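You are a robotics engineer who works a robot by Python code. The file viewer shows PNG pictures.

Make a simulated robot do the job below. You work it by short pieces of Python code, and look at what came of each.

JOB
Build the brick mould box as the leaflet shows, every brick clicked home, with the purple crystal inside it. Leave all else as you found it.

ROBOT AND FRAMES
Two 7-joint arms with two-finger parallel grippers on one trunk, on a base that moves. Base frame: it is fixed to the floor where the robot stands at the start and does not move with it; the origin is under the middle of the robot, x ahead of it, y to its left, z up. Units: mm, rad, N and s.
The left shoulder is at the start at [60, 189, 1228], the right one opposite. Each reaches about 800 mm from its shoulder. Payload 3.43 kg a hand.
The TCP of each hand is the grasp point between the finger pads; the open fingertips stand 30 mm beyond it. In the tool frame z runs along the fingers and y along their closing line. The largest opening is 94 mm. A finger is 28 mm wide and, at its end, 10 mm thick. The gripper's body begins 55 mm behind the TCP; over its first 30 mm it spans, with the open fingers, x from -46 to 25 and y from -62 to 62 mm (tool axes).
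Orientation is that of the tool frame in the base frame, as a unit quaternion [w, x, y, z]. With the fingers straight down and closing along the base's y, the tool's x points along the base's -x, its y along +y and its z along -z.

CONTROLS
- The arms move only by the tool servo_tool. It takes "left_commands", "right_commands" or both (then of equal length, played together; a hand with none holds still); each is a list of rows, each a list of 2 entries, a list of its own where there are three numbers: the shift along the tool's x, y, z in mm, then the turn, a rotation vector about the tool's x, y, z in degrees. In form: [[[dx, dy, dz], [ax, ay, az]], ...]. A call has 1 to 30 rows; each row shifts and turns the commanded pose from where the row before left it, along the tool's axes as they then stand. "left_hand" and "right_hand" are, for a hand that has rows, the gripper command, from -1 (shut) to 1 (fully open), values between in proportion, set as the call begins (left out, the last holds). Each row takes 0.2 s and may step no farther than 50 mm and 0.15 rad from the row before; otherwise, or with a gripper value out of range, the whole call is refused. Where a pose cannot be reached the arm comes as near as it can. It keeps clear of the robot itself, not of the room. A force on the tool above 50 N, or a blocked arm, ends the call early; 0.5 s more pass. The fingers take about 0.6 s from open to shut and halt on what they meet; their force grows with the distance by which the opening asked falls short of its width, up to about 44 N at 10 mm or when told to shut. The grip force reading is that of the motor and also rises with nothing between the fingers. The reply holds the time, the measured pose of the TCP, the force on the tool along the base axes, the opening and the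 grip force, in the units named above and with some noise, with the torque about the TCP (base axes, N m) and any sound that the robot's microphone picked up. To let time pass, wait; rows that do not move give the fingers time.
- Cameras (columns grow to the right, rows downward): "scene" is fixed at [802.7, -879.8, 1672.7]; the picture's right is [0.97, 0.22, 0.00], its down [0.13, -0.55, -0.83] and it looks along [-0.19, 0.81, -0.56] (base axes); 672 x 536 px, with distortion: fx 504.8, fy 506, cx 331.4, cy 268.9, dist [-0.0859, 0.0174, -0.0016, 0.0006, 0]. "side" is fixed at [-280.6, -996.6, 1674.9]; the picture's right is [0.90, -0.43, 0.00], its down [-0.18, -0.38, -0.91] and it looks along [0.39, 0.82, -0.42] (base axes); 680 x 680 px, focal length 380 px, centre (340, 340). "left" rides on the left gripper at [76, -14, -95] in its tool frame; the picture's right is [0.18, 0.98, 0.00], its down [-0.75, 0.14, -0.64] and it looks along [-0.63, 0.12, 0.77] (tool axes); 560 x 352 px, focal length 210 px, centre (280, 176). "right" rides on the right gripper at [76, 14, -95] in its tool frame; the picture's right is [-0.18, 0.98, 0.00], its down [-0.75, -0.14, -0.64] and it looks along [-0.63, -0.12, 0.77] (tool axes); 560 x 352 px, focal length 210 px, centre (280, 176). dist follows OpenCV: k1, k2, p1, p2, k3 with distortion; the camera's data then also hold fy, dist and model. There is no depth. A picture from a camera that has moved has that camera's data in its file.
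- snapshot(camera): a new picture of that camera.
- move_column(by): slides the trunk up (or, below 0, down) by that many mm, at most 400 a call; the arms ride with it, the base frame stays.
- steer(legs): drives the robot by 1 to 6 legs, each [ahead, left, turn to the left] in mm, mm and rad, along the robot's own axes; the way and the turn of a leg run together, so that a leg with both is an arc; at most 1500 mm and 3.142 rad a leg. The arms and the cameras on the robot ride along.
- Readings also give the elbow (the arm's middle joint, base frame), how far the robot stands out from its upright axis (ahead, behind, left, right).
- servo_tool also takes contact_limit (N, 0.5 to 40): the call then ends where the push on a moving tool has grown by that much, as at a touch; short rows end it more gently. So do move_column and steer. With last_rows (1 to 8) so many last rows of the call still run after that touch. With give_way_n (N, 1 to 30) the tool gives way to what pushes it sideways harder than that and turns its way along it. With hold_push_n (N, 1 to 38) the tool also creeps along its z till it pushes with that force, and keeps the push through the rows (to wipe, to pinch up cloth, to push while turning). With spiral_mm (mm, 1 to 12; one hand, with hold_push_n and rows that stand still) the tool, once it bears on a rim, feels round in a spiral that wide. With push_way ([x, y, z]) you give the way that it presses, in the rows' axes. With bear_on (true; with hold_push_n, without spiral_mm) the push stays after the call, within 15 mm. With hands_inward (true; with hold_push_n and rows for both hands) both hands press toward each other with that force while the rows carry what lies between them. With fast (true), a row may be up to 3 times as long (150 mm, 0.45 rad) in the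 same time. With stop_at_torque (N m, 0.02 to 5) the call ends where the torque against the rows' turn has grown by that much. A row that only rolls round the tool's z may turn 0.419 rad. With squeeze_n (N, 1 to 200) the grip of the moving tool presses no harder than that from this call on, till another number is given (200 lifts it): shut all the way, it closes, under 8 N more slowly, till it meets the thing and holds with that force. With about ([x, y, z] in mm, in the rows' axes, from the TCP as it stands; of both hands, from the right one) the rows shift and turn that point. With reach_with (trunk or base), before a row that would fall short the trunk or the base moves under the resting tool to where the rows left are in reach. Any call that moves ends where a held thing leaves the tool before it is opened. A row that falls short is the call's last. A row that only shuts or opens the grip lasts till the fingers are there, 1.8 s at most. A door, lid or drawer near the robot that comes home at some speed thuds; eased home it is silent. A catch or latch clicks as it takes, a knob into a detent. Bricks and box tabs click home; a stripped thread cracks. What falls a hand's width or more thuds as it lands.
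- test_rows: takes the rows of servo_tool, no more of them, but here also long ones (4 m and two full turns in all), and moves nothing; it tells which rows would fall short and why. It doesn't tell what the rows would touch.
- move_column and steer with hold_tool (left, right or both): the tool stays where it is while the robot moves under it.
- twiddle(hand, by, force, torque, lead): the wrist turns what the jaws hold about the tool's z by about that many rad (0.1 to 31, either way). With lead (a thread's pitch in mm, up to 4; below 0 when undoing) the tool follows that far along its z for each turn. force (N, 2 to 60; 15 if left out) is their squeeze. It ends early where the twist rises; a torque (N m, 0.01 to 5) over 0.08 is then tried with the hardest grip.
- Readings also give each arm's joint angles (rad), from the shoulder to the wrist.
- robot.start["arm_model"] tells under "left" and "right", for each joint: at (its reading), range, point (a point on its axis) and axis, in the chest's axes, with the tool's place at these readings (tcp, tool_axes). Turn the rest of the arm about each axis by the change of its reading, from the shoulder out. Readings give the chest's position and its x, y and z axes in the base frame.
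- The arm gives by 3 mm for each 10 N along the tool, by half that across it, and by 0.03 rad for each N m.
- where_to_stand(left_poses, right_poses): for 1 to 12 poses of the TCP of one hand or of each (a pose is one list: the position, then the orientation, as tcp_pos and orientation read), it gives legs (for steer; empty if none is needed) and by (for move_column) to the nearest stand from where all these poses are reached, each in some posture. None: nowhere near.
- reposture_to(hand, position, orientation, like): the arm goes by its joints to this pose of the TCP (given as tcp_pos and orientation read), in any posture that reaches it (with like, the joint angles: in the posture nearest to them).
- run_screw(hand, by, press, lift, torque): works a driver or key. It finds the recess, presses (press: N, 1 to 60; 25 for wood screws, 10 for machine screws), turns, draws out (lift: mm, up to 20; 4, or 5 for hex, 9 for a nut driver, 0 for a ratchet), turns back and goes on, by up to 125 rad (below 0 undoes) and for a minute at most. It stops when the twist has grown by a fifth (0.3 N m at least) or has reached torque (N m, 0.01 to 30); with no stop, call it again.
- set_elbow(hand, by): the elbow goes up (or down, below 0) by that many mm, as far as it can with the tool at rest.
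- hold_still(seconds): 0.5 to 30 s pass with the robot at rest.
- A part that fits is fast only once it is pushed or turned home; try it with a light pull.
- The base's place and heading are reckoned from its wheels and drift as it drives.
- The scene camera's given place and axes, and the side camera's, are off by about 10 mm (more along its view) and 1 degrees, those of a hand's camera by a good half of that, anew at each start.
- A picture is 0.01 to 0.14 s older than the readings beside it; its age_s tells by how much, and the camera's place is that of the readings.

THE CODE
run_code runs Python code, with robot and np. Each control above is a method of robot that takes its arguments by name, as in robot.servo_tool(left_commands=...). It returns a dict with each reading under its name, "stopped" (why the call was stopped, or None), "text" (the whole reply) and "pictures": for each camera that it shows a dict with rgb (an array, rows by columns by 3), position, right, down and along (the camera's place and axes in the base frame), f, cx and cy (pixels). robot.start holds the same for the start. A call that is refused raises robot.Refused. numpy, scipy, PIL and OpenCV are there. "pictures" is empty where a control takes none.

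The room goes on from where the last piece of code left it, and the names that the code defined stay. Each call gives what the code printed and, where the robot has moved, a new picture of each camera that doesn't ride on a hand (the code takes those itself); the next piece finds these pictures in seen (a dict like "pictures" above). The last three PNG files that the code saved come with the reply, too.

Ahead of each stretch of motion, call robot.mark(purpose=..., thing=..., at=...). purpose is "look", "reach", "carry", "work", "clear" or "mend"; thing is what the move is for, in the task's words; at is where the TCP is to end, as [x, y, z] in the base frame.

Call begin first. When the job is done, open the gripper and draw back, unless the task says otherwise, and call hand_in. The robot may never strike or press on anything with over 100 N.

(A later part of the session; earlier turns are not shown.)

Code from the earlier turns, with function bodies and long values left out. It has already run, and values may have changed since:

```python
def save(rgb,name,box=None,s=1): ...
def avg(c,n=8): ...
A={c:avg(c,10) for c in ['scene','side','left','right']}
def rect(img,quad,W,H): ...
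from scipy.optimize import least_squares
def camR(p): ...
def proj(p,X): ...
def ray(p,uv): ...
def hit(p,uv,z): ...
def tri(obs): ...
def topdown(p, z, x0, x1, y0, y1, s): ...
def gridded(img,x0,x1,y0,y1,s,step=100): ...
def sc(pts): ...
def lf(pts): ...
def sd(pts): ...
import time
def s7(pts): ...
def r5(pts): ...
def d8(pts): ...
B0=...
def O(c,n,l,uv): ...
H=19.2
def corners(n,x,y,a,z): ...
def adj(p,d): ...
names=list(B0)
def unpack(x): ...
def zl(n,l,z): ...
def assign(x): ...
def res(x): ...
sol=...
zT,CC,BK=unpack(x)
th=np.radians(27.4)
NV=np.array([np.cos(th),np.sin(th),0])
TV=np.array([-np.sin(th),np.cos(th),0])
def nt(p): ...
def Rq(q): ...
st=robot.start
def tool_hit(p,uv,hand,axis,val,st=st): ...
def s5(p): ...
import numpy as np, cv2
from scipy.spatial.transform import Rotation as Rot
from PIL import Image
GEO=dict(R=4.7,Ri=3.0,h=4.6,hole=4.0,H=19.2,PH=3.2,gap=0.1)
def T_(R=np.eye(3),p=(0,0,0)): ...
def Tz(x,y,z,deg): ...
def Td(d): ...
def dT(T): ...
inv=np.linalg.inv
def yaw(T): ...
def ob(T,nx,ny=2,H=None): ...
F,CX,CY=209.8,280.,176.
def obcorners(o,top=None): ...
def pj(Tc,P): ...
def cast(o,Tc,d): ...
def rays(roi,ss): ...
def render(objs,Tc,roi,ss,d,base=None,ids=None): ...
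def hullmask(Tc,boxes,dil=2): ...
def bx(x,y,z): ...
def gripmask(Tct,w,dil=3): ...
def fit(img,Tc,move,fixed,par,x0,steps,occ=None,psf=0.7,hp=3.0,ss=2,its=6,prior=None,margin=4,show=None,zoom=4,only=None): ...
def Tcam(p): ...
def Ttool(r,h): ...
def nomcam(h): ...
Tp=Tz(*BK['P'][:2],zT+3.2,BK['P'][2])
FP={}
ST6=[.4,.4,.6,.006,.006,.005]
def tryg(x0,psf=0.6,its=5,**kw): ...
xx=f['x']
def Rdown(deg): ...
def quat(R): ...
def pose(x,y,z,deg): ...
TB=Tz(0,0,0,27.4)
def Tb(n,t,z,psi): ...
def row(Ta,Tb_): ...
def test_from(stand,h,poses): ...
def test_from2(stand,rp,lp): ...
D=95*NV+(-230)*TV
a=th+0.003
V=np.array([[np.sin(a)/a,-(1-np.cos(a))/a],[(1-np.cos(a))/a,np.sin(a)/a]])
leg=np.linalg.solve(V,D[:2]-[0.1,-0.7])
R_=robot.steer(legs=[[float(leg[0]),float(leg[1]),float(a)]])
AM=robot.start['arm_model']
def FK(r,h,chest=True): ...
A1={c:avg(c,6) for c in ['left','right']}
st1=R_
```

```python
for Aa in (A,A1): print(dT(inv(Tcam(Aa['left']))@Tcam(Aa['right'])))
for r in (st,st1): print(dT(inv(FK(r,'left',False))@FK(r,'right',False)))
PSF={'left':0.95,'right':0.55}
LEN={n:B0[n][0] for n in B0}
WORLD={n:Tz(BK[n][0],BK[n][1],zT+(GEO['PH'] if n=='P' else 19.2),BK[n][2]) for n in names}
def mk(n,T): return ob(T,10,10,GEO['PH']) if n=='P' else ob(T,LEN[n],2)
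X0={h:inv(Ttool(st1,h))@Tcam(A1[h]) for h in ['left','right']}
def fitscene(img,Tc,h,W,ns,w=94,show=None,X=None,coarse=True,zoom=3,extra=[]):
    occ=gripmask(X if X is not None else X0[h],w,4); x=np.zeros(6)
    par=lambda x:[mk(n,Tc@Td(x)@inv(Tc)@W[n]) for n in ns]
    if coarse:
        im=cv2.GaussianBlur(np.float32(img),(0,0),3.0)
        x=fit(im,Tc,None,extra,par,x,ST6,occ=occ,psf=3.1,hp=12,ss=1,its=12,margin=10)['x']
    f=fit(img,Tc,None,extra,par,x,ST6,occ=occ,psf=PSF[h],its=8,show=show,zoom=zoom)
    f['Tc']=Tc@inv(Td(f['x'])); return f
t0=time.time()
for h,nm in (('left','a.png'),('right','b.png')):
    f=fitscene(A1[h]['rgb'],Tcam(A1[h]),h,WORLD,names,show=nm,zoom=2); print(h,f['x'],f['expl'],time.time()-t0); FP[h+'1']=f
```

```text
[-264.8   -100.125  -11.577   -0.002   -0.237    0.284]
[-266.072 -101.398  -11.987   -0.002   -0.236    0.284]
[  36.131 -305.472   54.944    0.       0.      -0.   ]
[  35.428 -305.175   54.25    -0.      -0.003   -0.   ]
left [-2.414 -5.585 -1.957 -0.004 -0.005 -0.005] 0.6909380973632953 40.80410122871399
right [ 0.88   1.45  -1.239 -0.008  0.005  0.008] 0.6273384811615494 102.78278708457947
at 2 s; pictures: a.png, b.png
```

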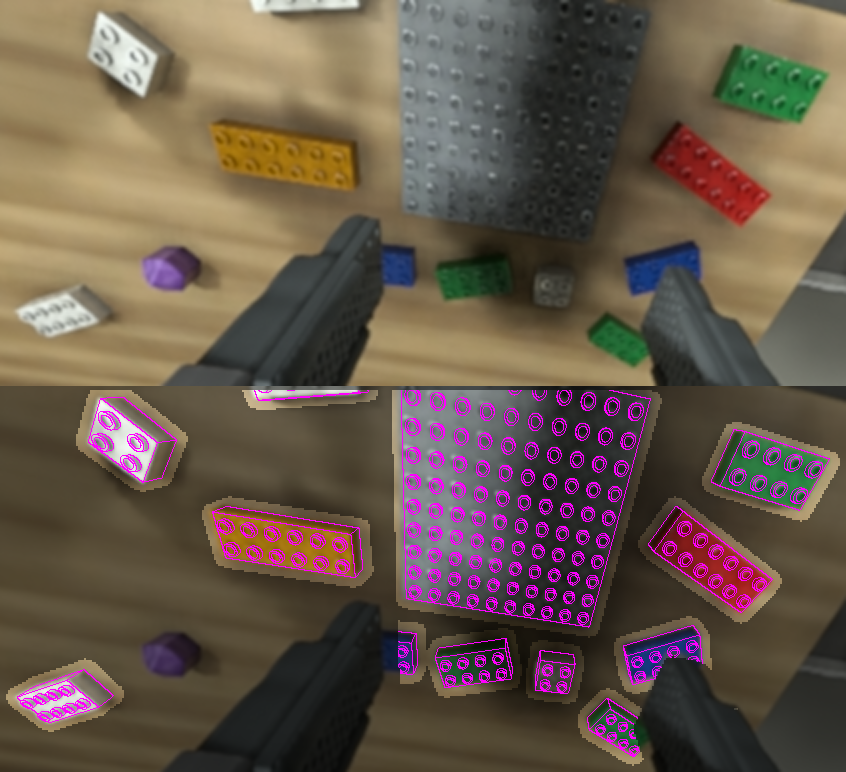

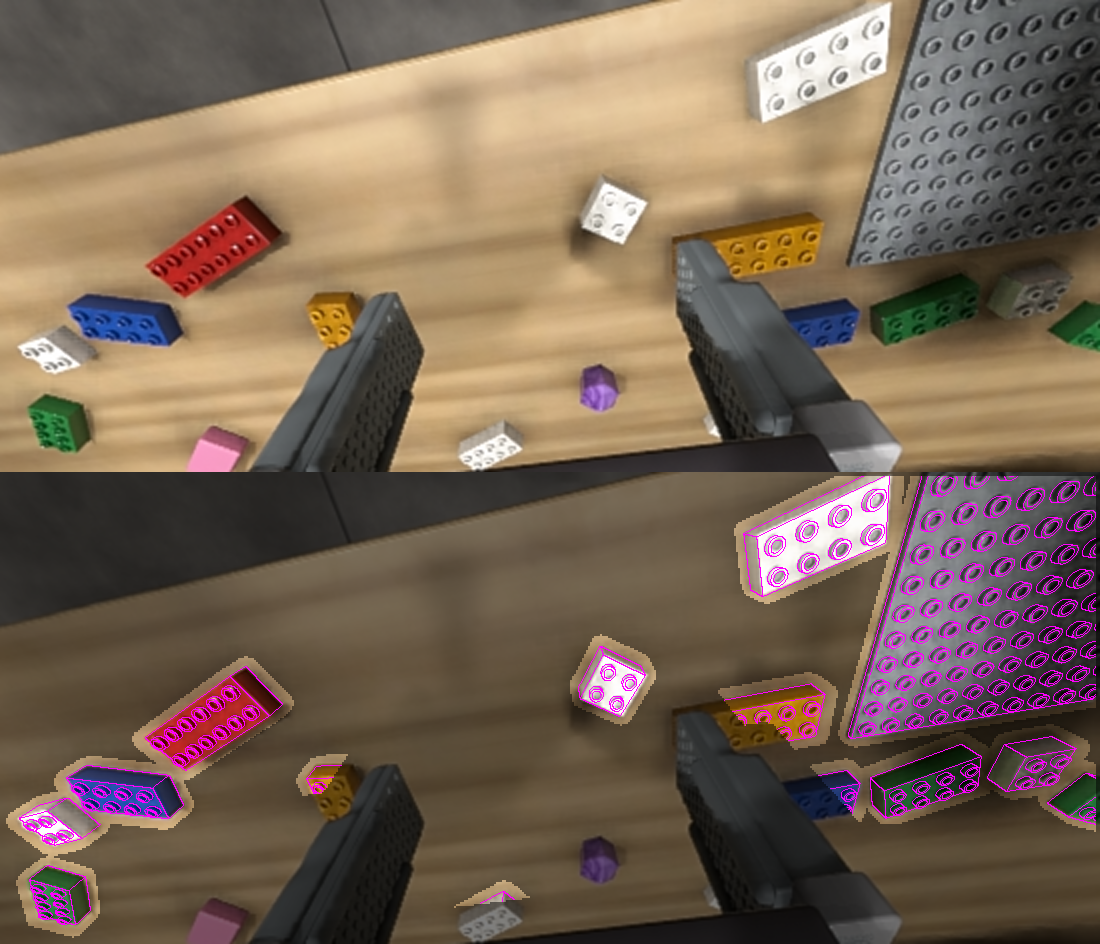

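```python
def crops(img,boxes,s,gam=0.7):
    ims=[np.array(Image.fromarray(np.uint8(255*(np.clip(img,0,255)/255)**gam)).crop(b).resize(((b[2]-b[0])*s,(b[3]-b[1])*s),Image.BICUBIC)) for b in boxes]
    return np.concatenate(ims,1)
save(crops(A1['right']['rgb'],[(150,115,230,215),(335,115,415,215)],10),'a.png')
save(crops(A1['left']['rgb'],[(140,100,220,200),(325,100,405,200)],10),'b.png')
save(crops(A['right']['rgb'],[(150,115,230,215),(335,115,415,215)],10),'c.png')
```

```text
at 2 s; pictures: a.png, b.png, c.png
```

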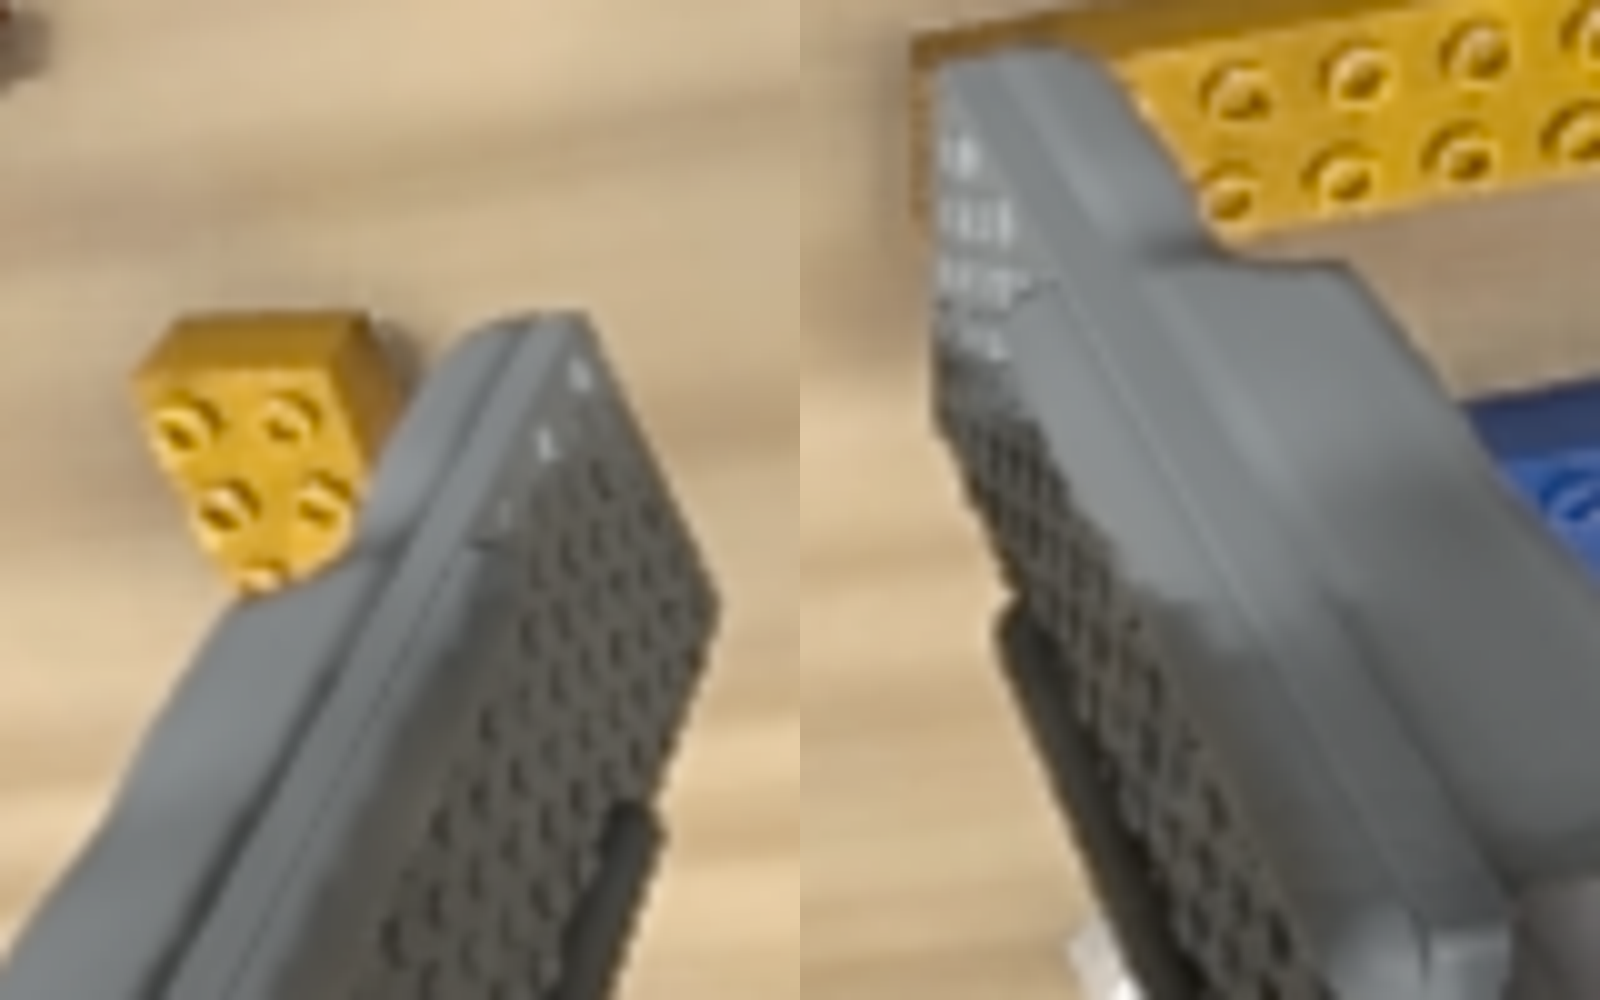

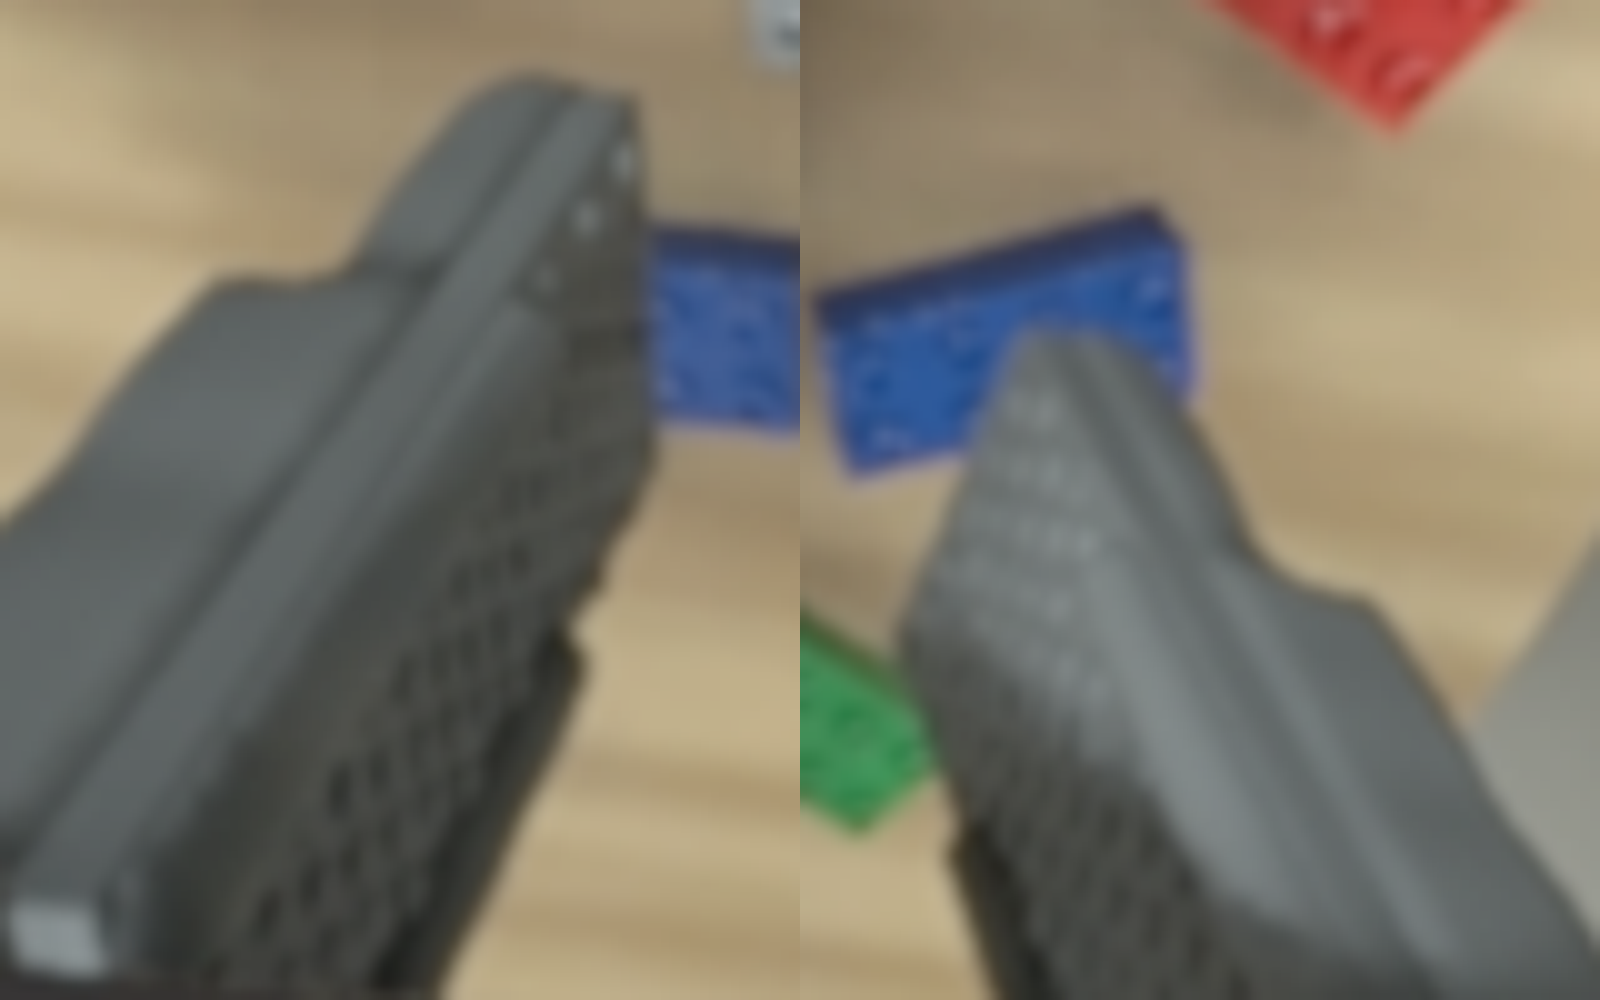

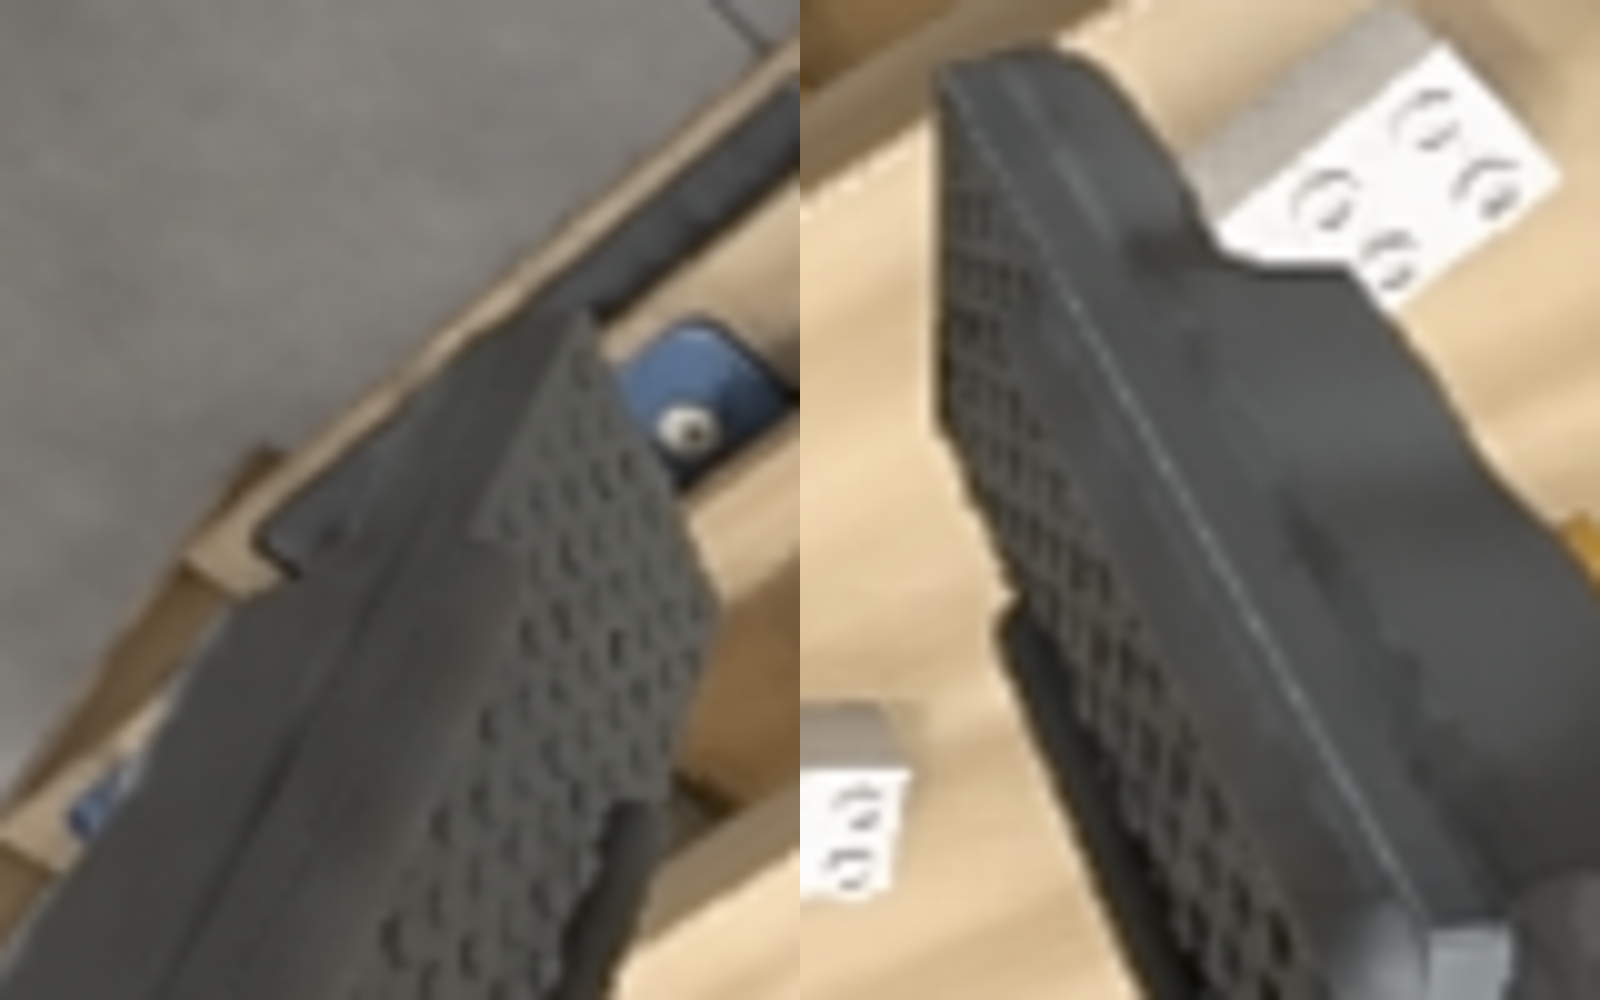

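```python
GF={'right':dict(tf=[(208.5,146.3),(348.8,121.6)],tr=[(222.2,175.0),(348.5,156.2)],stp=[(173.5,174.8),(389.5,141.5)],s1=[(139,270),(403.5,244)],s2=[(191.5,264),(336,250.5)],pc=[(134,248.5),(418,217.5)]),
    'left':dict(tf=[(204,109.5),(347.5,133)],tr=[(205.9,145.5),(335,163)],stp=[(161.5,127.5),(382,159.7)],s1=[(139,220.5),(412.5,245.5)],s2=[(208,227),(357,241)],pc=[(127.5,196.5),(419,227)])}
XN={}
for h in GF:
    a=inv(Ttool(st,h))@Tcam(A[h]); b=inv(Ttool(st1,h))@Tcam(A1[h]); XN[h]=a@Td(dT(inv(a)@b)/2); XN[h][:3,3]=[76,-14 if h=='left' else 14,-95]
def gpts(g): return dict(tf=[g[0],g[1],30],tr=[-g[0],g[1],30],stp=g[2:5],s1=[g[5],g[6],g[7]],s2=[g[5],g[8],g[7]],pc=g[9:12])
g0=np.array([14,47,14,60,0,25,42,-62,22,25,50,-55.])
def rg(x):
    P=gpts(x[12:]); r=[]
    for i,h in enumerate(GF):
        X=XN[h]@Td(x[6*i:6*i+6])
        for k,uv in GF[h].items():
            p=np.array(P[k],float); r.append(((pj(X,[p*[1,-1,1],p])[0]-uv)/0.5).ravel())
        r.append(x[6*i:6*i+3]/3); r.append(x[6*i+3:6*i+6]/0.007)
    r.append((x[12:]-g0)/[1,1,3,9,9,2,9,9,9,2,9,2])
    return np.concatenate(r)
s=least_squares(rg,np.r_[np.zeros(12),g0],x_scale='jac'); print(s.x[:12].reshape(2,6),s.x[12:]); print(s.fun.round(1))
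XG={h:XN[h]@Td(s.x[6*i:6*i+6]) for i,h in enumerate(GF)}
for h in XG: print(h,XG[h][:3,3])
print(np.sqrt(np.diag(inv(s.jac.T@s.jac))))
```

```text
[[ 1.529 -2.855 -1.088  0.006 -0.008 -0.001]
 [ 3.128  3.337  0.288 -0.01  -0.004  0.015]] [ 13.158  47.344  13.446  60.872   1.441  24.77   38.451 -63.002  21.07   23.689  46.031 -54.531]
[-0.5 -0.7  0.7  0.9 -0.2  0.1 -0.1 -0.3  0.1 -0.   0.2 -0.5 -0.1 -1.   0.5 -0.1  0.4  0.8  0.3 -0.1 -0.2  0.7 -1.  -0.   0.5 -1.  -0.4  0.9 -1.1 -0.2 -0.3
  0.8  0.  -1.1  0.5 -0.1 -1.   0.3  0.4  0.7  0.5 -0.1  0.2 -0.4 -0.5  1.2  0.9 -0.3  1.  -0.1 -1.2 -0.8 -0.6  0.2  1.   1.1  0.1 -1.4 -0.5  2.2 -0.8  0.3
 -0.2  0.1  0.2 -0.1 -0.4 -0.1 -0.1 -0.7 -0.4  0.2]
right [ 78.554  16.038 -94.   ]
left [ 73.875 -10.421 -96.919]
[0.465 0.704 1.535 0.005 0.003 0.002 0.338 0.703 1.527 0.005 0.002 0.001 0.194 0.506 0.807 1.032 1.244 0.871 0.804 1.035 0.45  0.76  0.863 0.965]
at 2 s; pictures: none, as the robot has not moved
```

```python
XH={h:XG[h].copy() for h in XG}
def tool_est(r,h,pic):
    a=Ttool(r,h); b=Tcam(pic)@inv(XN[h]); return a@Td(dT(inv(a)@b)/2)
def fitobj(img,h,Tc,n,T,w,fixed=[],prior=(4,4,3,.01,.01,.06),coarse=True,show=None,zoom=4,more=[],ss=2,dil=3,occ2=None):
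    """refine pose T (same frame as Tc) of object n; 'more' = objects riding on it [(name, T relative)]"""
    occ=gripmask(XH[h],w,dil)
    if occ2 is not None: occ=occ|occ2
    par=lambda x:[mk(n,T@Td(x))]+[mk(m,T@Td(x)@Tr) for m,Tr in more]
    x=np.zeros(6)
    if coarse:
        im=cv2.GaussianBlur(np.float32(img),(0,0),2.5)
        pp=np.array(prior,float)*[1,1,.3,.3,.3,1]
        f=fit(im,Tc,None,fixed,par,x,ST6,occ=occ,psf=2.6,hp=10,ss=1,its=12,margin=10,prior=pp)
        if f is None: return None
        x=f['x']
    T=T@Td(x); 
    f=fit(img,Tc,None,fixed,par,np.zeros(6),ST6,occ=occ,psf=PSF[h],its=10,show=show,zoom=zoom,prior=np.array(prior,float),ss=ss)
    if f is None: return None
    f['T']=T@Td(f['x']); return f
def pp(T): 
    e=Rot.from_matrix(T[:3,:3]).as_euler('ZYX',degrees=True); return '[%.2f %.2f %.2f | yaw %.2f tilt %.2f %.2f]'%(*T[:3,3],*e)
def others(n,W=None): 
    W=WORLD if W is None else W
    return [mk(m,W[m]) for m in W if m!=n and np.linalg.norm(W[m][:2,3]-W[n][:2,3])<170]
t0=time.time()
for r,Aa,k in ((st,A,0),(st1,A1,1)):
    for h in ['left','right']:
        Tc=tool_est(r,h,Aa[h])@XH[h]
        Tinit=WORLD['P'] if k==0 else Tc@inv(FP[h+'1']['Tc'])@WORLD['P']
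        if k==0: Tinit=Tc@inv(Tcam(CC[h]))@Tp@Td(xx if h=='right' else FP['left']['x'])
        f=fitobj(Aa[h]['rgb'],h,Tc,'P',Tinit,94,prior=(9,9,9,.05,.05,.05),coarse=False)
        print(k,h,pp(f['T']),f['expl'],f['sd'],time.time()-t0); FP[(k,h)]=f
```

```text
0 left [429.79 171.91 864.13 | yaw 27.67 tilt -0.20 -0.53] 0.5040906474787042 [0.09  0.086 0.282 0.003 0.003 0.001] 0.7560501098632812
0 right [427.16 172.88 863.74 | yaw 28.11 tilt -0.21 -0.02] 0.8631102680424888 [0.059 0.039 0.064 0.    0.    0.   ] 1.2396612167358398
1 left [430.63 173.42 865.20 | yaw 27.56 tilt -0.24 0.59] 0.3975411996907787 [0.064 0.058 0.277 0.004 0.004 0.001] 2.422834873199463
1 right [428.63 171.00 863.84 | yaw 27.73 tilt -0.13 -0.06] 0.7662811095354216 [0.048 0.101 0.107 0.001 0.001 0.   ] 3.0597994327545166
at 2 s; pictures: none, as the robot has not moved
```

```python
PT=Tz(429.0,172.3,864.2,27.8); zT=PT[2,3]-GEO['PH']
def pdict(Tc): return dict(position=Tc[:3,3].copy(),right=Tc[:3,0].copy(),down=Tc[:3,1].copy(),along=Tc[:3,2].copy(),f=F,cx=CX,cy=CY)
VC={}
for r,Aa,k in ((st,A,0),(st1,A1,1)):
    for h in ['left','right']:
        Tc=tool_est(r,h,Aa[h])@XH[h]; Tf=FP[(k,h)]['T']
        VC[(k,h)]=PT@inv(Tz(*Tf[:3,3],yaw(Tf)))@Tc
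# redo the corner bundle with the hand cameras held
def unpack(x): return zT,dict(scene=adj(A['scene'],x[1:7]),side=adj(A['side'],x[7:13]),left=pdict(VC[(0,'left')]),right=pdict(VC[(0,'right')])),{n:x[25+3*i:28+3*i] for i,n in enumerate(names)}
def zl(n,l,z): return z+(0 if l==0 else (4.8 if n=='P' else H))
sol=least_squares(res,sol.x,loss='soft_l1',x_scale='jac'); _,CC,BK=unpack(sol.x); print(sol.x[1:13].reshape(2,6))
WORLD={n:Tz(BK[n][0],BK[n][1],zT+19.2,BK[n][2]) for n in names}; WORLD['P']=PT
EST={n:[] for n in names}
for (k,h),Tc in VC.items():
    img=(A,A1)[k][h]['rgb']
    for n in names[:-1]:
        uv,z=pj(Tc,WORLD[n][:3,3])
        if z[0]<10 or not(0<uv[0,0]<560 and 0<uv[0,1]<230): continue
        f=fitobj(img,h,Tc,n,WORLD[n],94,fixed=others(n),prior=(6,6,.01,1e-4,1e-4,.1))
        if f and f['expl']>0.6 and f['n']>300: EST[n].append((k,h,f))
for n in names[:-1]:
    print(n,pp(WORLD[n]),*['\n     %d%s %s e%.2f n%d'%(k,h[0],pp(f['T']),f['expl'],f['n']) for k,h,f in EST[n]])
c=tri([(CC['scene'],[350+143/8,160+205/8]),(CC['left'],[1176/2.5,610/2.5])]); print('ledge top corner',nt(c))
print('crystal top',tri([(pdict(VC[(1,'left')]),[189/2,265/2]),(pdict(VC[(1,'right')]),[621/2,397/2]),(CC['scene'],s7([[990,838]])[0])]))
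save(crops(A1['right']['rgb'],[(290,175,330,215)],20,1),'a.png');save(crops(A1['left']['rgb'],[(80,115,120,155)],20,1),'b.png')
```

```text
[[-13.013  27.706  -4.969   0.002  -0.01    0.016]
 [ -5.955   0.397  -1.201   0.006  -0.003   0.003]]
Wa [438.04 25.05 878.60 | yaw -49.20 tilt 0.00 0.00] 
     0l [437.40 25.55 878.60 | yaw -50.36 tilt -0.00 -0.00] e0.89 n1785 
     0r [437.48 24.15 878.60 | yaw -50.63 tilt -0.00 0.00] e0.82 n810 
     1r [438.65 24.28 878.60 | yaw -50.44 tilt -0.00 0.00] e0.88 n3780
Wb [822.06 -75.81 878.60 | yaw -35.33 tilt 0.00 0.00] 
     1l [817.29 -76.52 878.60 | yaw -36.82 tilt -0.00 0.00] e0.88 n1450 
     1r [818.46 -74.86 878.60 | yaw -35.84 tilt 0.00 0.00] e0.85 n694
Ba [472.75 457.13 878.60 | yaw -60.81 tilt 0.00 0.00] 
     0l [472.05 455.35 878.60 | yaw -61.04 tilt -0.00 -0.00] e0.82 n1256
Bb [439.92 349.10 878.60 | yaw -33.83 tilt 0.00 0.00] 
     0l [439.47 348.84 878.60 | yaw -34.72 tilt -0.00 0.00] e0.83 n1131 
     1l [440.63 348.55 878.60 | yaw -36.65 tilt -0.00 0.00] e0.84 n921
Bc [591.77 142.50 878.60 | yaw -59.24 tilt 0.00 0.00] 
     0l [590.00 143.08 878.60 | yaw -59.48 tilt 0.00 0.00] e0.81 n1102 
     1l [589.70 141.80 878.60 | yaw -59.25 tilt -0.00 0.00] e0.85 n559 
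     1r [591.41 141.50 878.60 | yaw -58.49 tilt -0.00 0.00] e0.78 n805
Bd [748.93 -399.87 878.60 | yaw -81.82 tilt 0.00 0.00] 
     1r [745.52 -395.15 878.60 | yaw -81.73 tilt 0.00 0.00] e0.75 n2018
Ra [361.33 316.25 878.60 | yaw -83.20 tilt 0.00 0.00] 
     0l [361.00 315.71 878.60 | yaw -83.79 tilt 0.00 0.00] e0.73 n2769 
     1l [362.19 316.41 878.60 | yaw -84.12 tilt -0.00 -0.00] e0.71 n2360
Rb [657.39 -318.69 878.60 | yaw -44.91 tilt 0.00 0.00] 
     0l [657.72 -316.56 878.60 | yaw -44.67 tilt -0.00 0.00] e0.72 n1133
Ya [546.43 52.47 878.60 | yaw -61.51 tilt 0.00 0.00] 
     0l [545.22 51.35 878.60 | yaw -61.96 tilt -0.00 0.00] e0.83 n340 
     1l [544.16 51.15 878.60 | yaw -61.92 tilt 0.00 0.00] e0.81 n2992 
     1r [546.20 50.49 878.60 | yaw -61.69 tilt -0.00 0.00] e0.76 n2050
Yb [722.86 -220.39 878.60 | yaw 19.88 tilt 0.00 0.00] 
     1r [719.73 -219.13 878.60 | yaw 20.35 tilt -0.00 0.00] e0.76 n704
Ga [298.75 297.97 878.60 | yaw -66.38 tilt 0.00 0.00] 
     0l [298.74 297.21 878.60 | yaw -65.85 tilt -0.00 -0.00] e0.74 n2525 
     1l [300.42 298.37 878.60 | yaw -66.12 tilt -0.00 -0.00] e0.68 n2339
Gb [523.10 379.71 878.60 | yaw -88.74 tilt 0.00 0.00] 
     1l [521.50 378.61 878.60 | yaw -87.70 tilt -0.00 0.00] e0.84 n868
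Gc [550.63 218.10 878.60 | yaw -43.64 tilt 0.00 0.00] 
     0l [549.66 218.74 878.60 | yaw -44.46 tilt 0.00 0.00] e0.77 n1178 
     0r [549.49 217.41 878.60 | yaw -44.24 tilt -0.00 -0.00] e0.73 n1900 
     1r [550.21 217.01 878.60 | yaw -43.69 tilt -0.00 0.00] e0.67 n2147
Gd [917.46 -507.77 878.60 | yaw -13.84 tilt 0.00 0.00] 
     1r [913.20 -502.35 878.60 | yaw -12.09 tilt 0.00 0.00] e0.77 n1326
wa [513.68 281.93 878.60 | yaw 29.71 tilt 0.00 0.00] 
     0l [512.47 281.15 878.60 | yaw 31.40 tilt -0.00 -0.00] e0.88 n740 
     0r [512.47 280.56 878.60 | yaw 30.78 tilt -0.00 0.00] e0.81 n1091
wb [711.57 145.52 878.60 | yaw -2.49 tilt 0.00 0.00]
wc [545.74 -50.71 878.60 | yaw -7.64 tilt 0.00 0.00] 
     0l [544.30 -50.36 878.60 | yaw -7.94 tilt -0.00 -0.00] e0.91 n529 
     0r [544.61 -50.46 878.60 | yaw -7.62 tilt -0.00 -0.00] e0.83 n851 
     1l [543.36 -49.85 878.60 | yaw -7.16 tilt -0.00 0.00] e0.89 n2032 
     1r [545.46 -50.51 878.60 | yaw -6.85 tilt -0.00 0.00] e0.90 n1359
wd [801.91 -467.58 878.60 | yaw 31.33 tilt 0.00 0.00] 
     1r [797.53 -463.02 878.60 | yaw 33.62 tilt -0.00 -0.00] e0.81 n1199
ledge top corner [ 761.33   248.353 1006.012]
crystal top [697.233  -0.378 888.903]
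at 2 s; pictures: a.png, b.png
```

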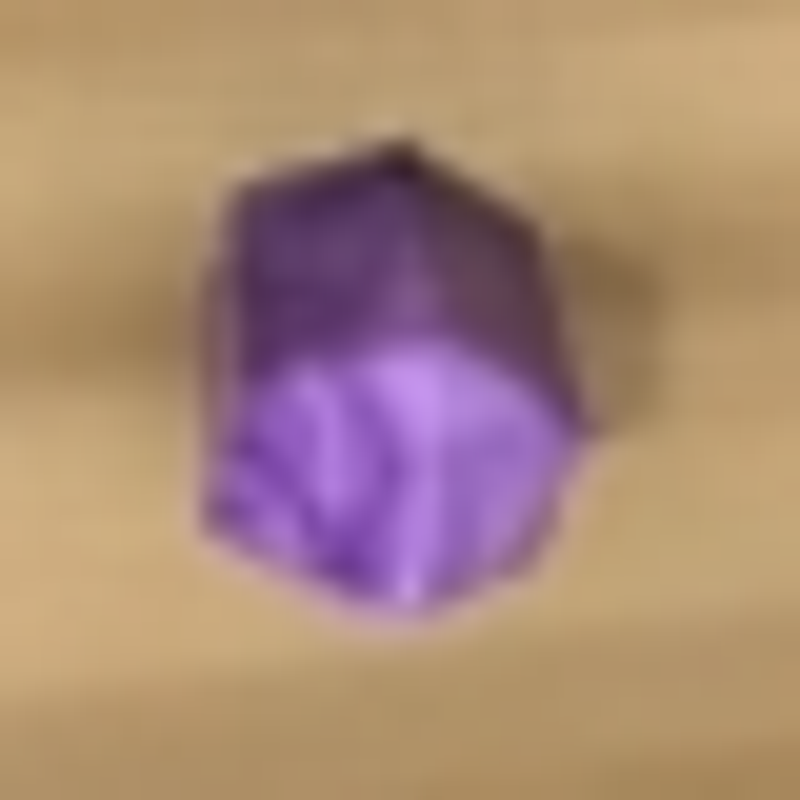

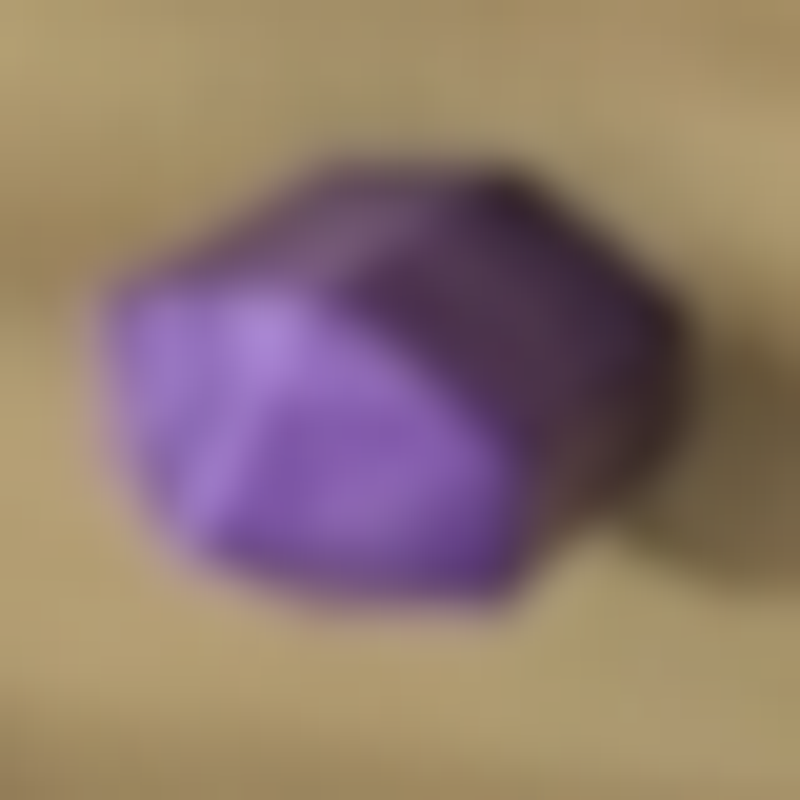

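```python
for n in names[:-1]:
    if EST[n]:
        w=np.array([f['n'] for _,_,f in EST[n]],float); v=np.array([[*f['T'][:2,3],yaw(f['T'])] for _,_,f in EST[n]]); m=w@v/w.sum()
        WORLD[n]=Tz(m[0],m[1],zT+19.2,m[2])
WORLD['wb'][:2,3]+=[-2,0]
CUR={'r':st1}; TOOL={h:tool_est(st1,h,A1[h]) for h in XH}; LOG=[]
def psi(T): return np.degrees(np.arctan2(-T[1,0],-T[0,0]))
def xyzp(T): return np.r_[T[:3,3],psi(T)]
def Tv(q): return T_(Rdown(q[3]),q[:3])
def wrap(a): return (a+180)%360-180
def curve(q0,q1,up=0.,down=0.,zc=None,via=None,n=200):
    """rise by 'up' straight, sweep over at height zc, come down by 'down' straight; corners are rounded"""
    q0=np.array(q0,float); q1=np.array(q1,float)
    a=q0+[0,0,up,0]; b=q1+[0,0,down,0]
    if zc is None: zc=max(a[2],b[2])
    c1=a.copy(); c1[2]=max(a[2],zc); c2=b.copy(); c2[2]=max(b[2],zc)
    C=[a,c1]+([np.array(v,float) for v in via] if via else [])+[c2,b]
    t=np.linspace(0,1,n)[:,None]; P=[np.tile(c,(n,1)) for c in C]
    while len(P)>1: P=[(1-t)*P[i]+t*P[i+1] for i in range(len(P)-1)]
    return np.vstack([q0,P[0],q1])
def sample(Q,vmax=42.,wmax=8.0,v0=10.,v1=6.,acc=14.,N=None):
    d=np.diff(Q,axis=0); ds=np.maximum(np.linalg.norm(d[:,:3],axis=1),np.abs(d[:,3])*vmax/wmax); s=np.r_[0,np.cumsum(ds)]
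    n=N or 1
    while True:
        i=np.arange(n); v=np.minimum(np.minimum(v0+acc*i,v1+acc*(n-1-i)),vmax)
        if v.sum()>=s[-1] or N: break
        n+=1
    ss=np.cumsum(v)/v.sum()*s[-1]
    return np.stack([np.interp(ss,s,Q[:,k]) for k in range(4)],1)
def torows(q0,Q):
    rows=[]; Tp_=Tv(q0)
    for q in Q: T=Tv(q); r_=row(Tp_,T); r_[1][0]=r_[1][1]=0.; rows.append(r_); Tp_=T
    return rows
ZR=[[0.,0.,0.],[0.,0.,0.]]
def gcmd(w): return float(np.clip(w/47.-1,-1,1))
def brief(r,hs):
    s='t=%.1f stopped=%s'%(r['clock'],r['stopped'])
    for h in hs: s+='\n  %s %s F=%s tq=%s w=%.1f g=%.1f'%(h,np.round(xyzp(Ttool(r,h)),1),r[h+'_wrist_force'],r[h+'_ft_torque'],r[h+'_width'],r[h+'_grip_force'])
    for l in r['text'].split('\n'):
        if not l.startswith(('clock','left_','right_','trunk travel','robot x','stands out','chest')): s+='\n  > '+l
    return s
def servo(rows,grip={},**kw):
    n=max(map(len,rows.values())); a={}
    for h in rows: a[h+'_commands']=rows[h]+[ZR]*(n-len(rows[h]))
    for h in grip: a[h+'_hand']=float(grip[h])
    r=robot.servo_tool(**a,**kw); CUR['r']=r; LOG.append((a,kw,{k:v for k,v in r.items() if k!='pictures'}))
    for h in rows: TOOL[h]=Ttool(r,h)
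    print(brief(r,rows)); return r
def look(h,n=4):
    p=avg(h,n); TOOL[h]=tool_est(CUR['r'],h,p)
    v=dict(img=p['rgb'],h=h,tool=TOOL[h].copy(),Tc=TOOL[h]@XH[h],w=CUR['r'][h+'_width'],fk=FK(CUR['r'],h),rd=Ttool(CUR['r'],h),pc=Tcam(p)); VIEWS.append(v); return v
VIEWS=[]
def mark(p,thing,q): robot.mark(purpose=p,thing=thing,at=[round(float(v),1) for v in q[:3]])
def rect2(T,x,y): return (np.array([[x[0],y[0],0,1],[x[1],y[0],0,1],[x[1],y[1],0,1],[x[0],y[1],0,1]])@T.T)[:,:2]
def pdist(P,Q):
    best=-1e9
    for Aq,Bq in((P,Q),(Q,P)):
        for i in range(4):
            e=Aq[(i+1)%4]-Aq[i]; nn=np.array([e[1],-e[0]])/np.linalg.norm(e)
            if (Aq.mean(0)-Aq[i])@nn>0: nn=-nn
            best=max(best,((Bq-Aq[i])@nn).min())
    return best
def clearance(q,w,skip=()):
    T=Tv(q); out=[]
    for n,W in WORLD.items():
        if n in skip or W[2,3]+4.4<q[2]-30: continue
        l=80 if n=='P' else LEN[n]*8; b=80 if n=='P' else 16
        d=min(pdist(rect2(T,(-14,14),(s*w/2,s*(w/2+10))),rect2(W,(-l,l),(-b,b))) for s in(-1,1))
        if d<25: out.append((n,round(d,1)))
    return out
DEPTH=11.0
def graspq(n,ps,off=0.,depth=None):
    """TCP pose for brick n, heading nearest ps; off = where the brick's middle is to lie along the tool's x"""
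    W=WORLD[n]; per=90 if LEN[n]==2 else 180; a=ps+((yaw(W)-ps+per/2)%per-per/2)
    return np.array([W[0,3]+off*np.cos(np.radians(a)),W[1,3]+off*np.sin(np.radians(a)),W[2,3]+30-(DEPTH if depth is None else depth),a])
q=graspq('Bb',-35); print(q,clearance(q,52,['Bb']))
qh=q+[0,0,36,0]; q0=xyzp(TOOL['left'])
rows=torows(q0,sample(curve(q0,qh,0,0,zc=qh[2]+50))); print(len(rows))
mark('reach','blue brick',q)
r=servo({'left':rows},{'left':gcmd(52)})
v=look('left'); print(pp(v['tool']),qh)
f=fitobj(v['img'],'left',v['Tc'],'Bb',WORLD['Bb'],v['w'],fixed=others('Bb'),show='b.png',zoom=6); print(pp(WORLD['Bb']),pp(f['T']),f['expl'],f['sd'])
save(v['img'],'a.png',None,2)
```

```text
[439.995 348.708 897.6   -35.59 ] []
11
t=5.0 stopped=None
  left [437.5 348.2 933.4 -35.5] F=[-0.1, -0.4, 0.1] tq=[0.0, -0.02, 0.0] w=51.6 g=0.0
  > left joints allow a turn about the tool's z of: [1.571, -4.363]
[437.36 348.03 933.40 | yaw 144.50 tilt -0.09 -179.72] [439.995 348.708 933.6   -35.59 ]
[439.99 348.71 878.60 | yaw -35.59 tilt 0.00 0.00] [442.07 347.24 875.65 | yaw -36.15 tilt -1.41 -0.07] 0.6982911498631164 [0.088 0.035 0.189 0.005 0.003 0.001]
at 5 s; pictures: scene, side, b.png, a.png
```

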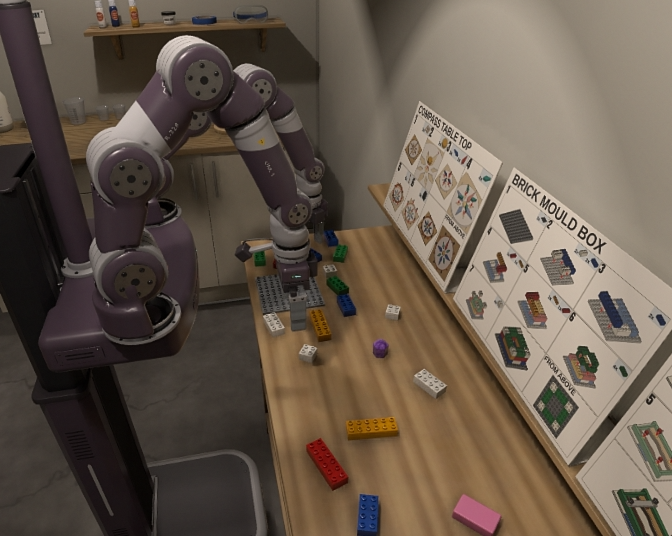

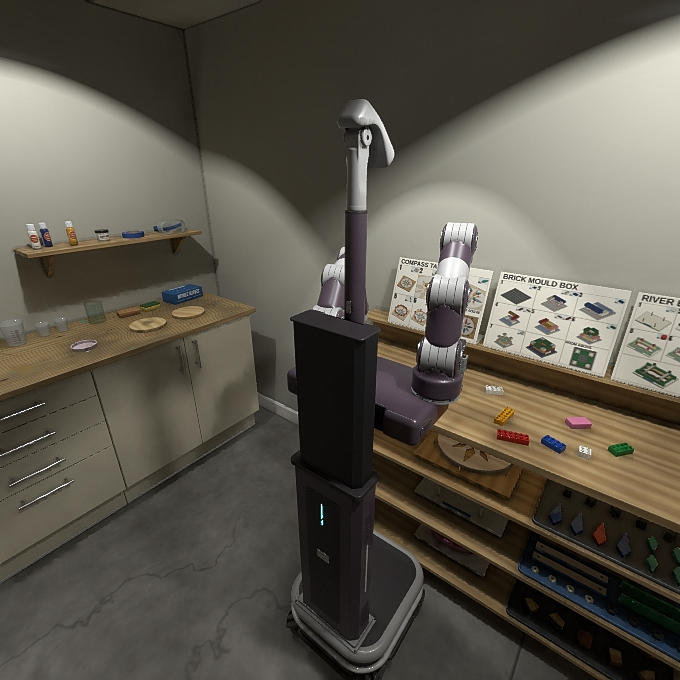

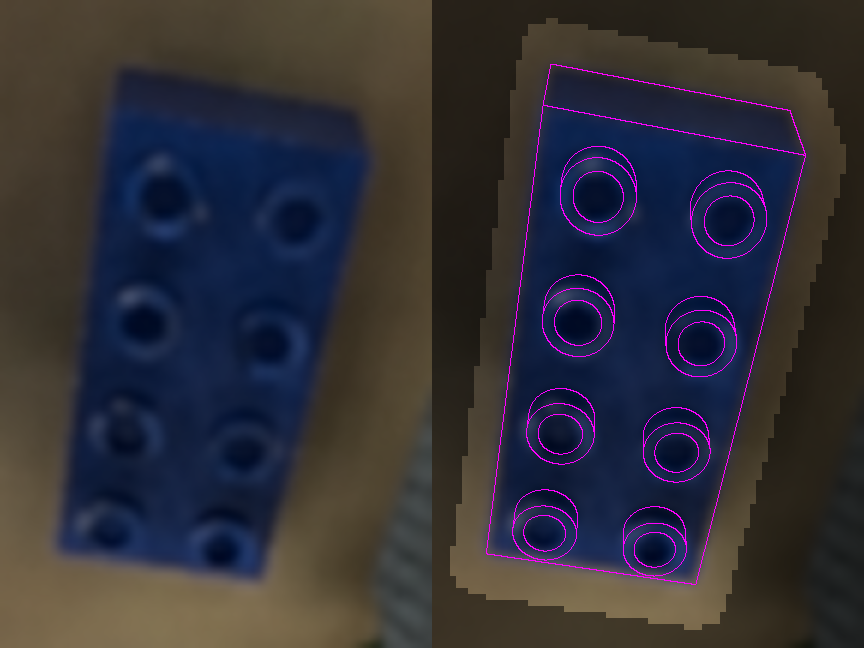

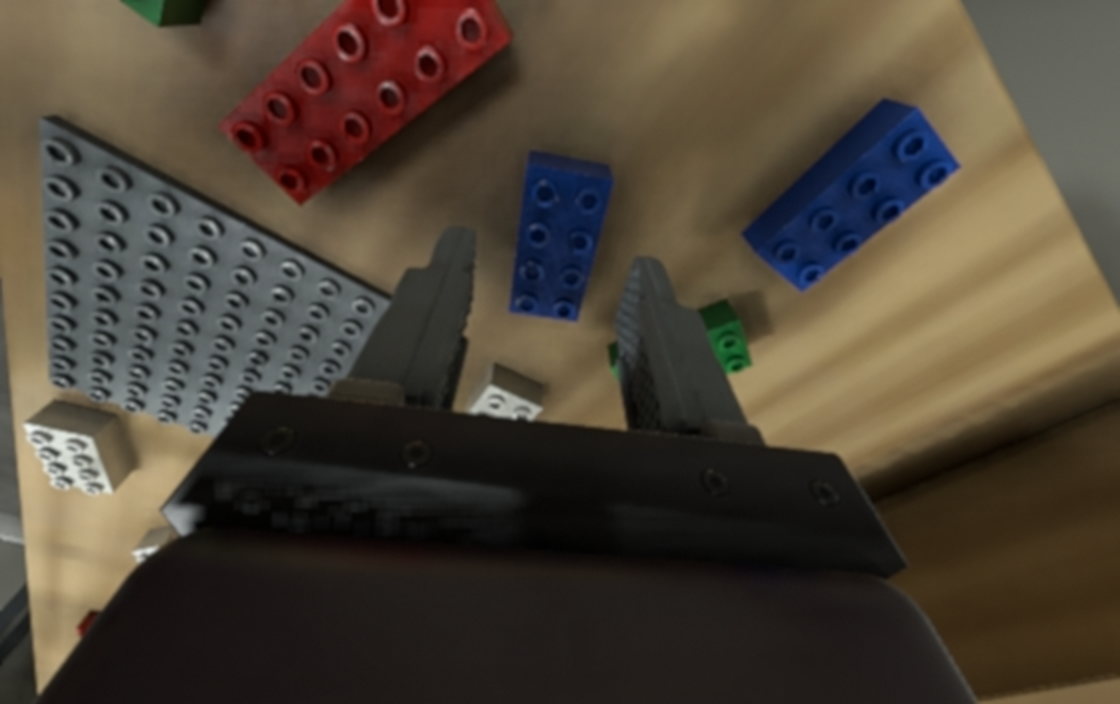

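```python
BODY={'left':[(255,393),(838,454),(905,567),(885,578),(930,612),(975,704),(35,704),(130,575),(178,533),(163,508)],
      'right':[(268,497),(836,435),(917,566),(902,585),(935,610),(985,704),(155,704),(200,640),(218,626),(196,616)]}
def gripmask(Tct,w,dil=3):
    h='left' if Tct[1,3]<0 else 'right'; B=[]
    for s in(-1,1):
        B.append(bx((-13.6,13.6),(s*(w/2+.2),s*(w/2+9.5)),(0,30))); B.append(bx((-13.6,13.6),(s*(w/2+.2),s*(w/2+14.5)),(-50,4)))
        B.append(bx((-16,16),(s*(w/2+2),s*(w/2+18)),(-70,-44)))
    m=hullmask(Tct,B,0).astype(np.uint8); cv2.fillPoly(m,[np.int32(np.array(BODY[h])/2)],1)
    if dil: m=cv2.dilate(m,cv2.getStructuringElement(cv2.MORPH_ELLIPSE,(2*dil+1,2*dil+1)))
    return m>0
im=v['img'].copy(); im[gripmask(XH['left'],v['w'],0)]+=(60,0,0); save(np.clip(im,0,255),'a.png',None,2)
def lin(img,g): return 255*(np.clip(img,0,255)/255)**g
for g in (1,2.2):
  for n in ['P','Bb','Ra','Ba','Wa']:
    f=fitobj(lin(v['img'],g)*(1 if g==1 else 2),'left',v['Tc'],n,WORLD[n],v['w'],fixed=others(n),prior=(6,6,6,.03,.03,.06),show='b.png' if n=='P' else None); print(g,n,pp(WORLD[n]),pp(f['T']),round(f['expl'],3),f['sd'][:3])
```

```text
1 P [429.00 172.30 864.20 | yaw 27.80 tilt 0.00 0.00] [428.90 170.19 864.85 | yaw 27.28 tilt -0.07 -0.48] 0.8 [0.027 0.05  0.046]
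1 Bb [439.99 348.71 878.60 | yaw -35.59 tilt 0.00 0.00] [442.08 347.23 875.61 | yaw -36.16 tilt -1.54 -0.06] 0.699 [0.087 0.036 0.192]
1 Ra [361.55 316.03 878.60 | yaw -83.94 tilt 0.00 0.00] [363.38 316.68 876.94 | yaw -84.35 tilt -0.15 0.99] 0.573 [0.088 0.036 0.19 ]
1 Ba [472.05 455.35 878.60 | yaw -61.04 tilt 0.00 0.00] [476.51 455.80 874.61 | yaw -61.49 tilt -0.01 1.19] 0.789 [0.025 0.082 0.105]
1 Wa [438.15 24.62 878.60 | yaw -50.44 tilt 0.00 0.00] [437.34 22.25 878.15 | yaw -50.70 tilt -0.54 0.31] 0.819 [0.673 0.355 0.306]
2.2 P [429.00 172.30 864.20 | yaw 27.80 tilt 0.00 0.00] [428.93 170.16 864.85 | yaw 27.30 tilt -0.08 -0.47] 0.708 [0.032 0.058 0.054]
2.2 Bb [439.99 348.71 878.60 | yaw -35.59 tilt 0.00 0.00] [441.48 347.49 877.19 | yaw -36.13 tilt -1.33 -0.08] 0.569 [0.107 0.044 0.237]
2.2 Ra [361.55 316.03 878.60 | yaw -83.94 tilt 0.00 0.00] [363.31 316.57 876.91 | yaw -84.33 tilt -0.17 0.62] 0.56 [0.074 0.028 0.172]
2.2 Ba [472.05 455.35 878.60 | yaw -61.04 tilt 0.00 0.00] [475.59 455.08 876.13 | yaw -61.49 tilt -0.18 0.77] 0.679 [0.032 0.105 0.129]
2.2 Wa [438.15 24.62 878.60 | yaw -50.44 tilt 0.00 0.00] [437.55 20.61 877.50 | yaw -50.57 tilt -0.45 0.29] 0.844 [0.681 0.367 0.312]
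at 5 s; pictures: a.png, b.png
```

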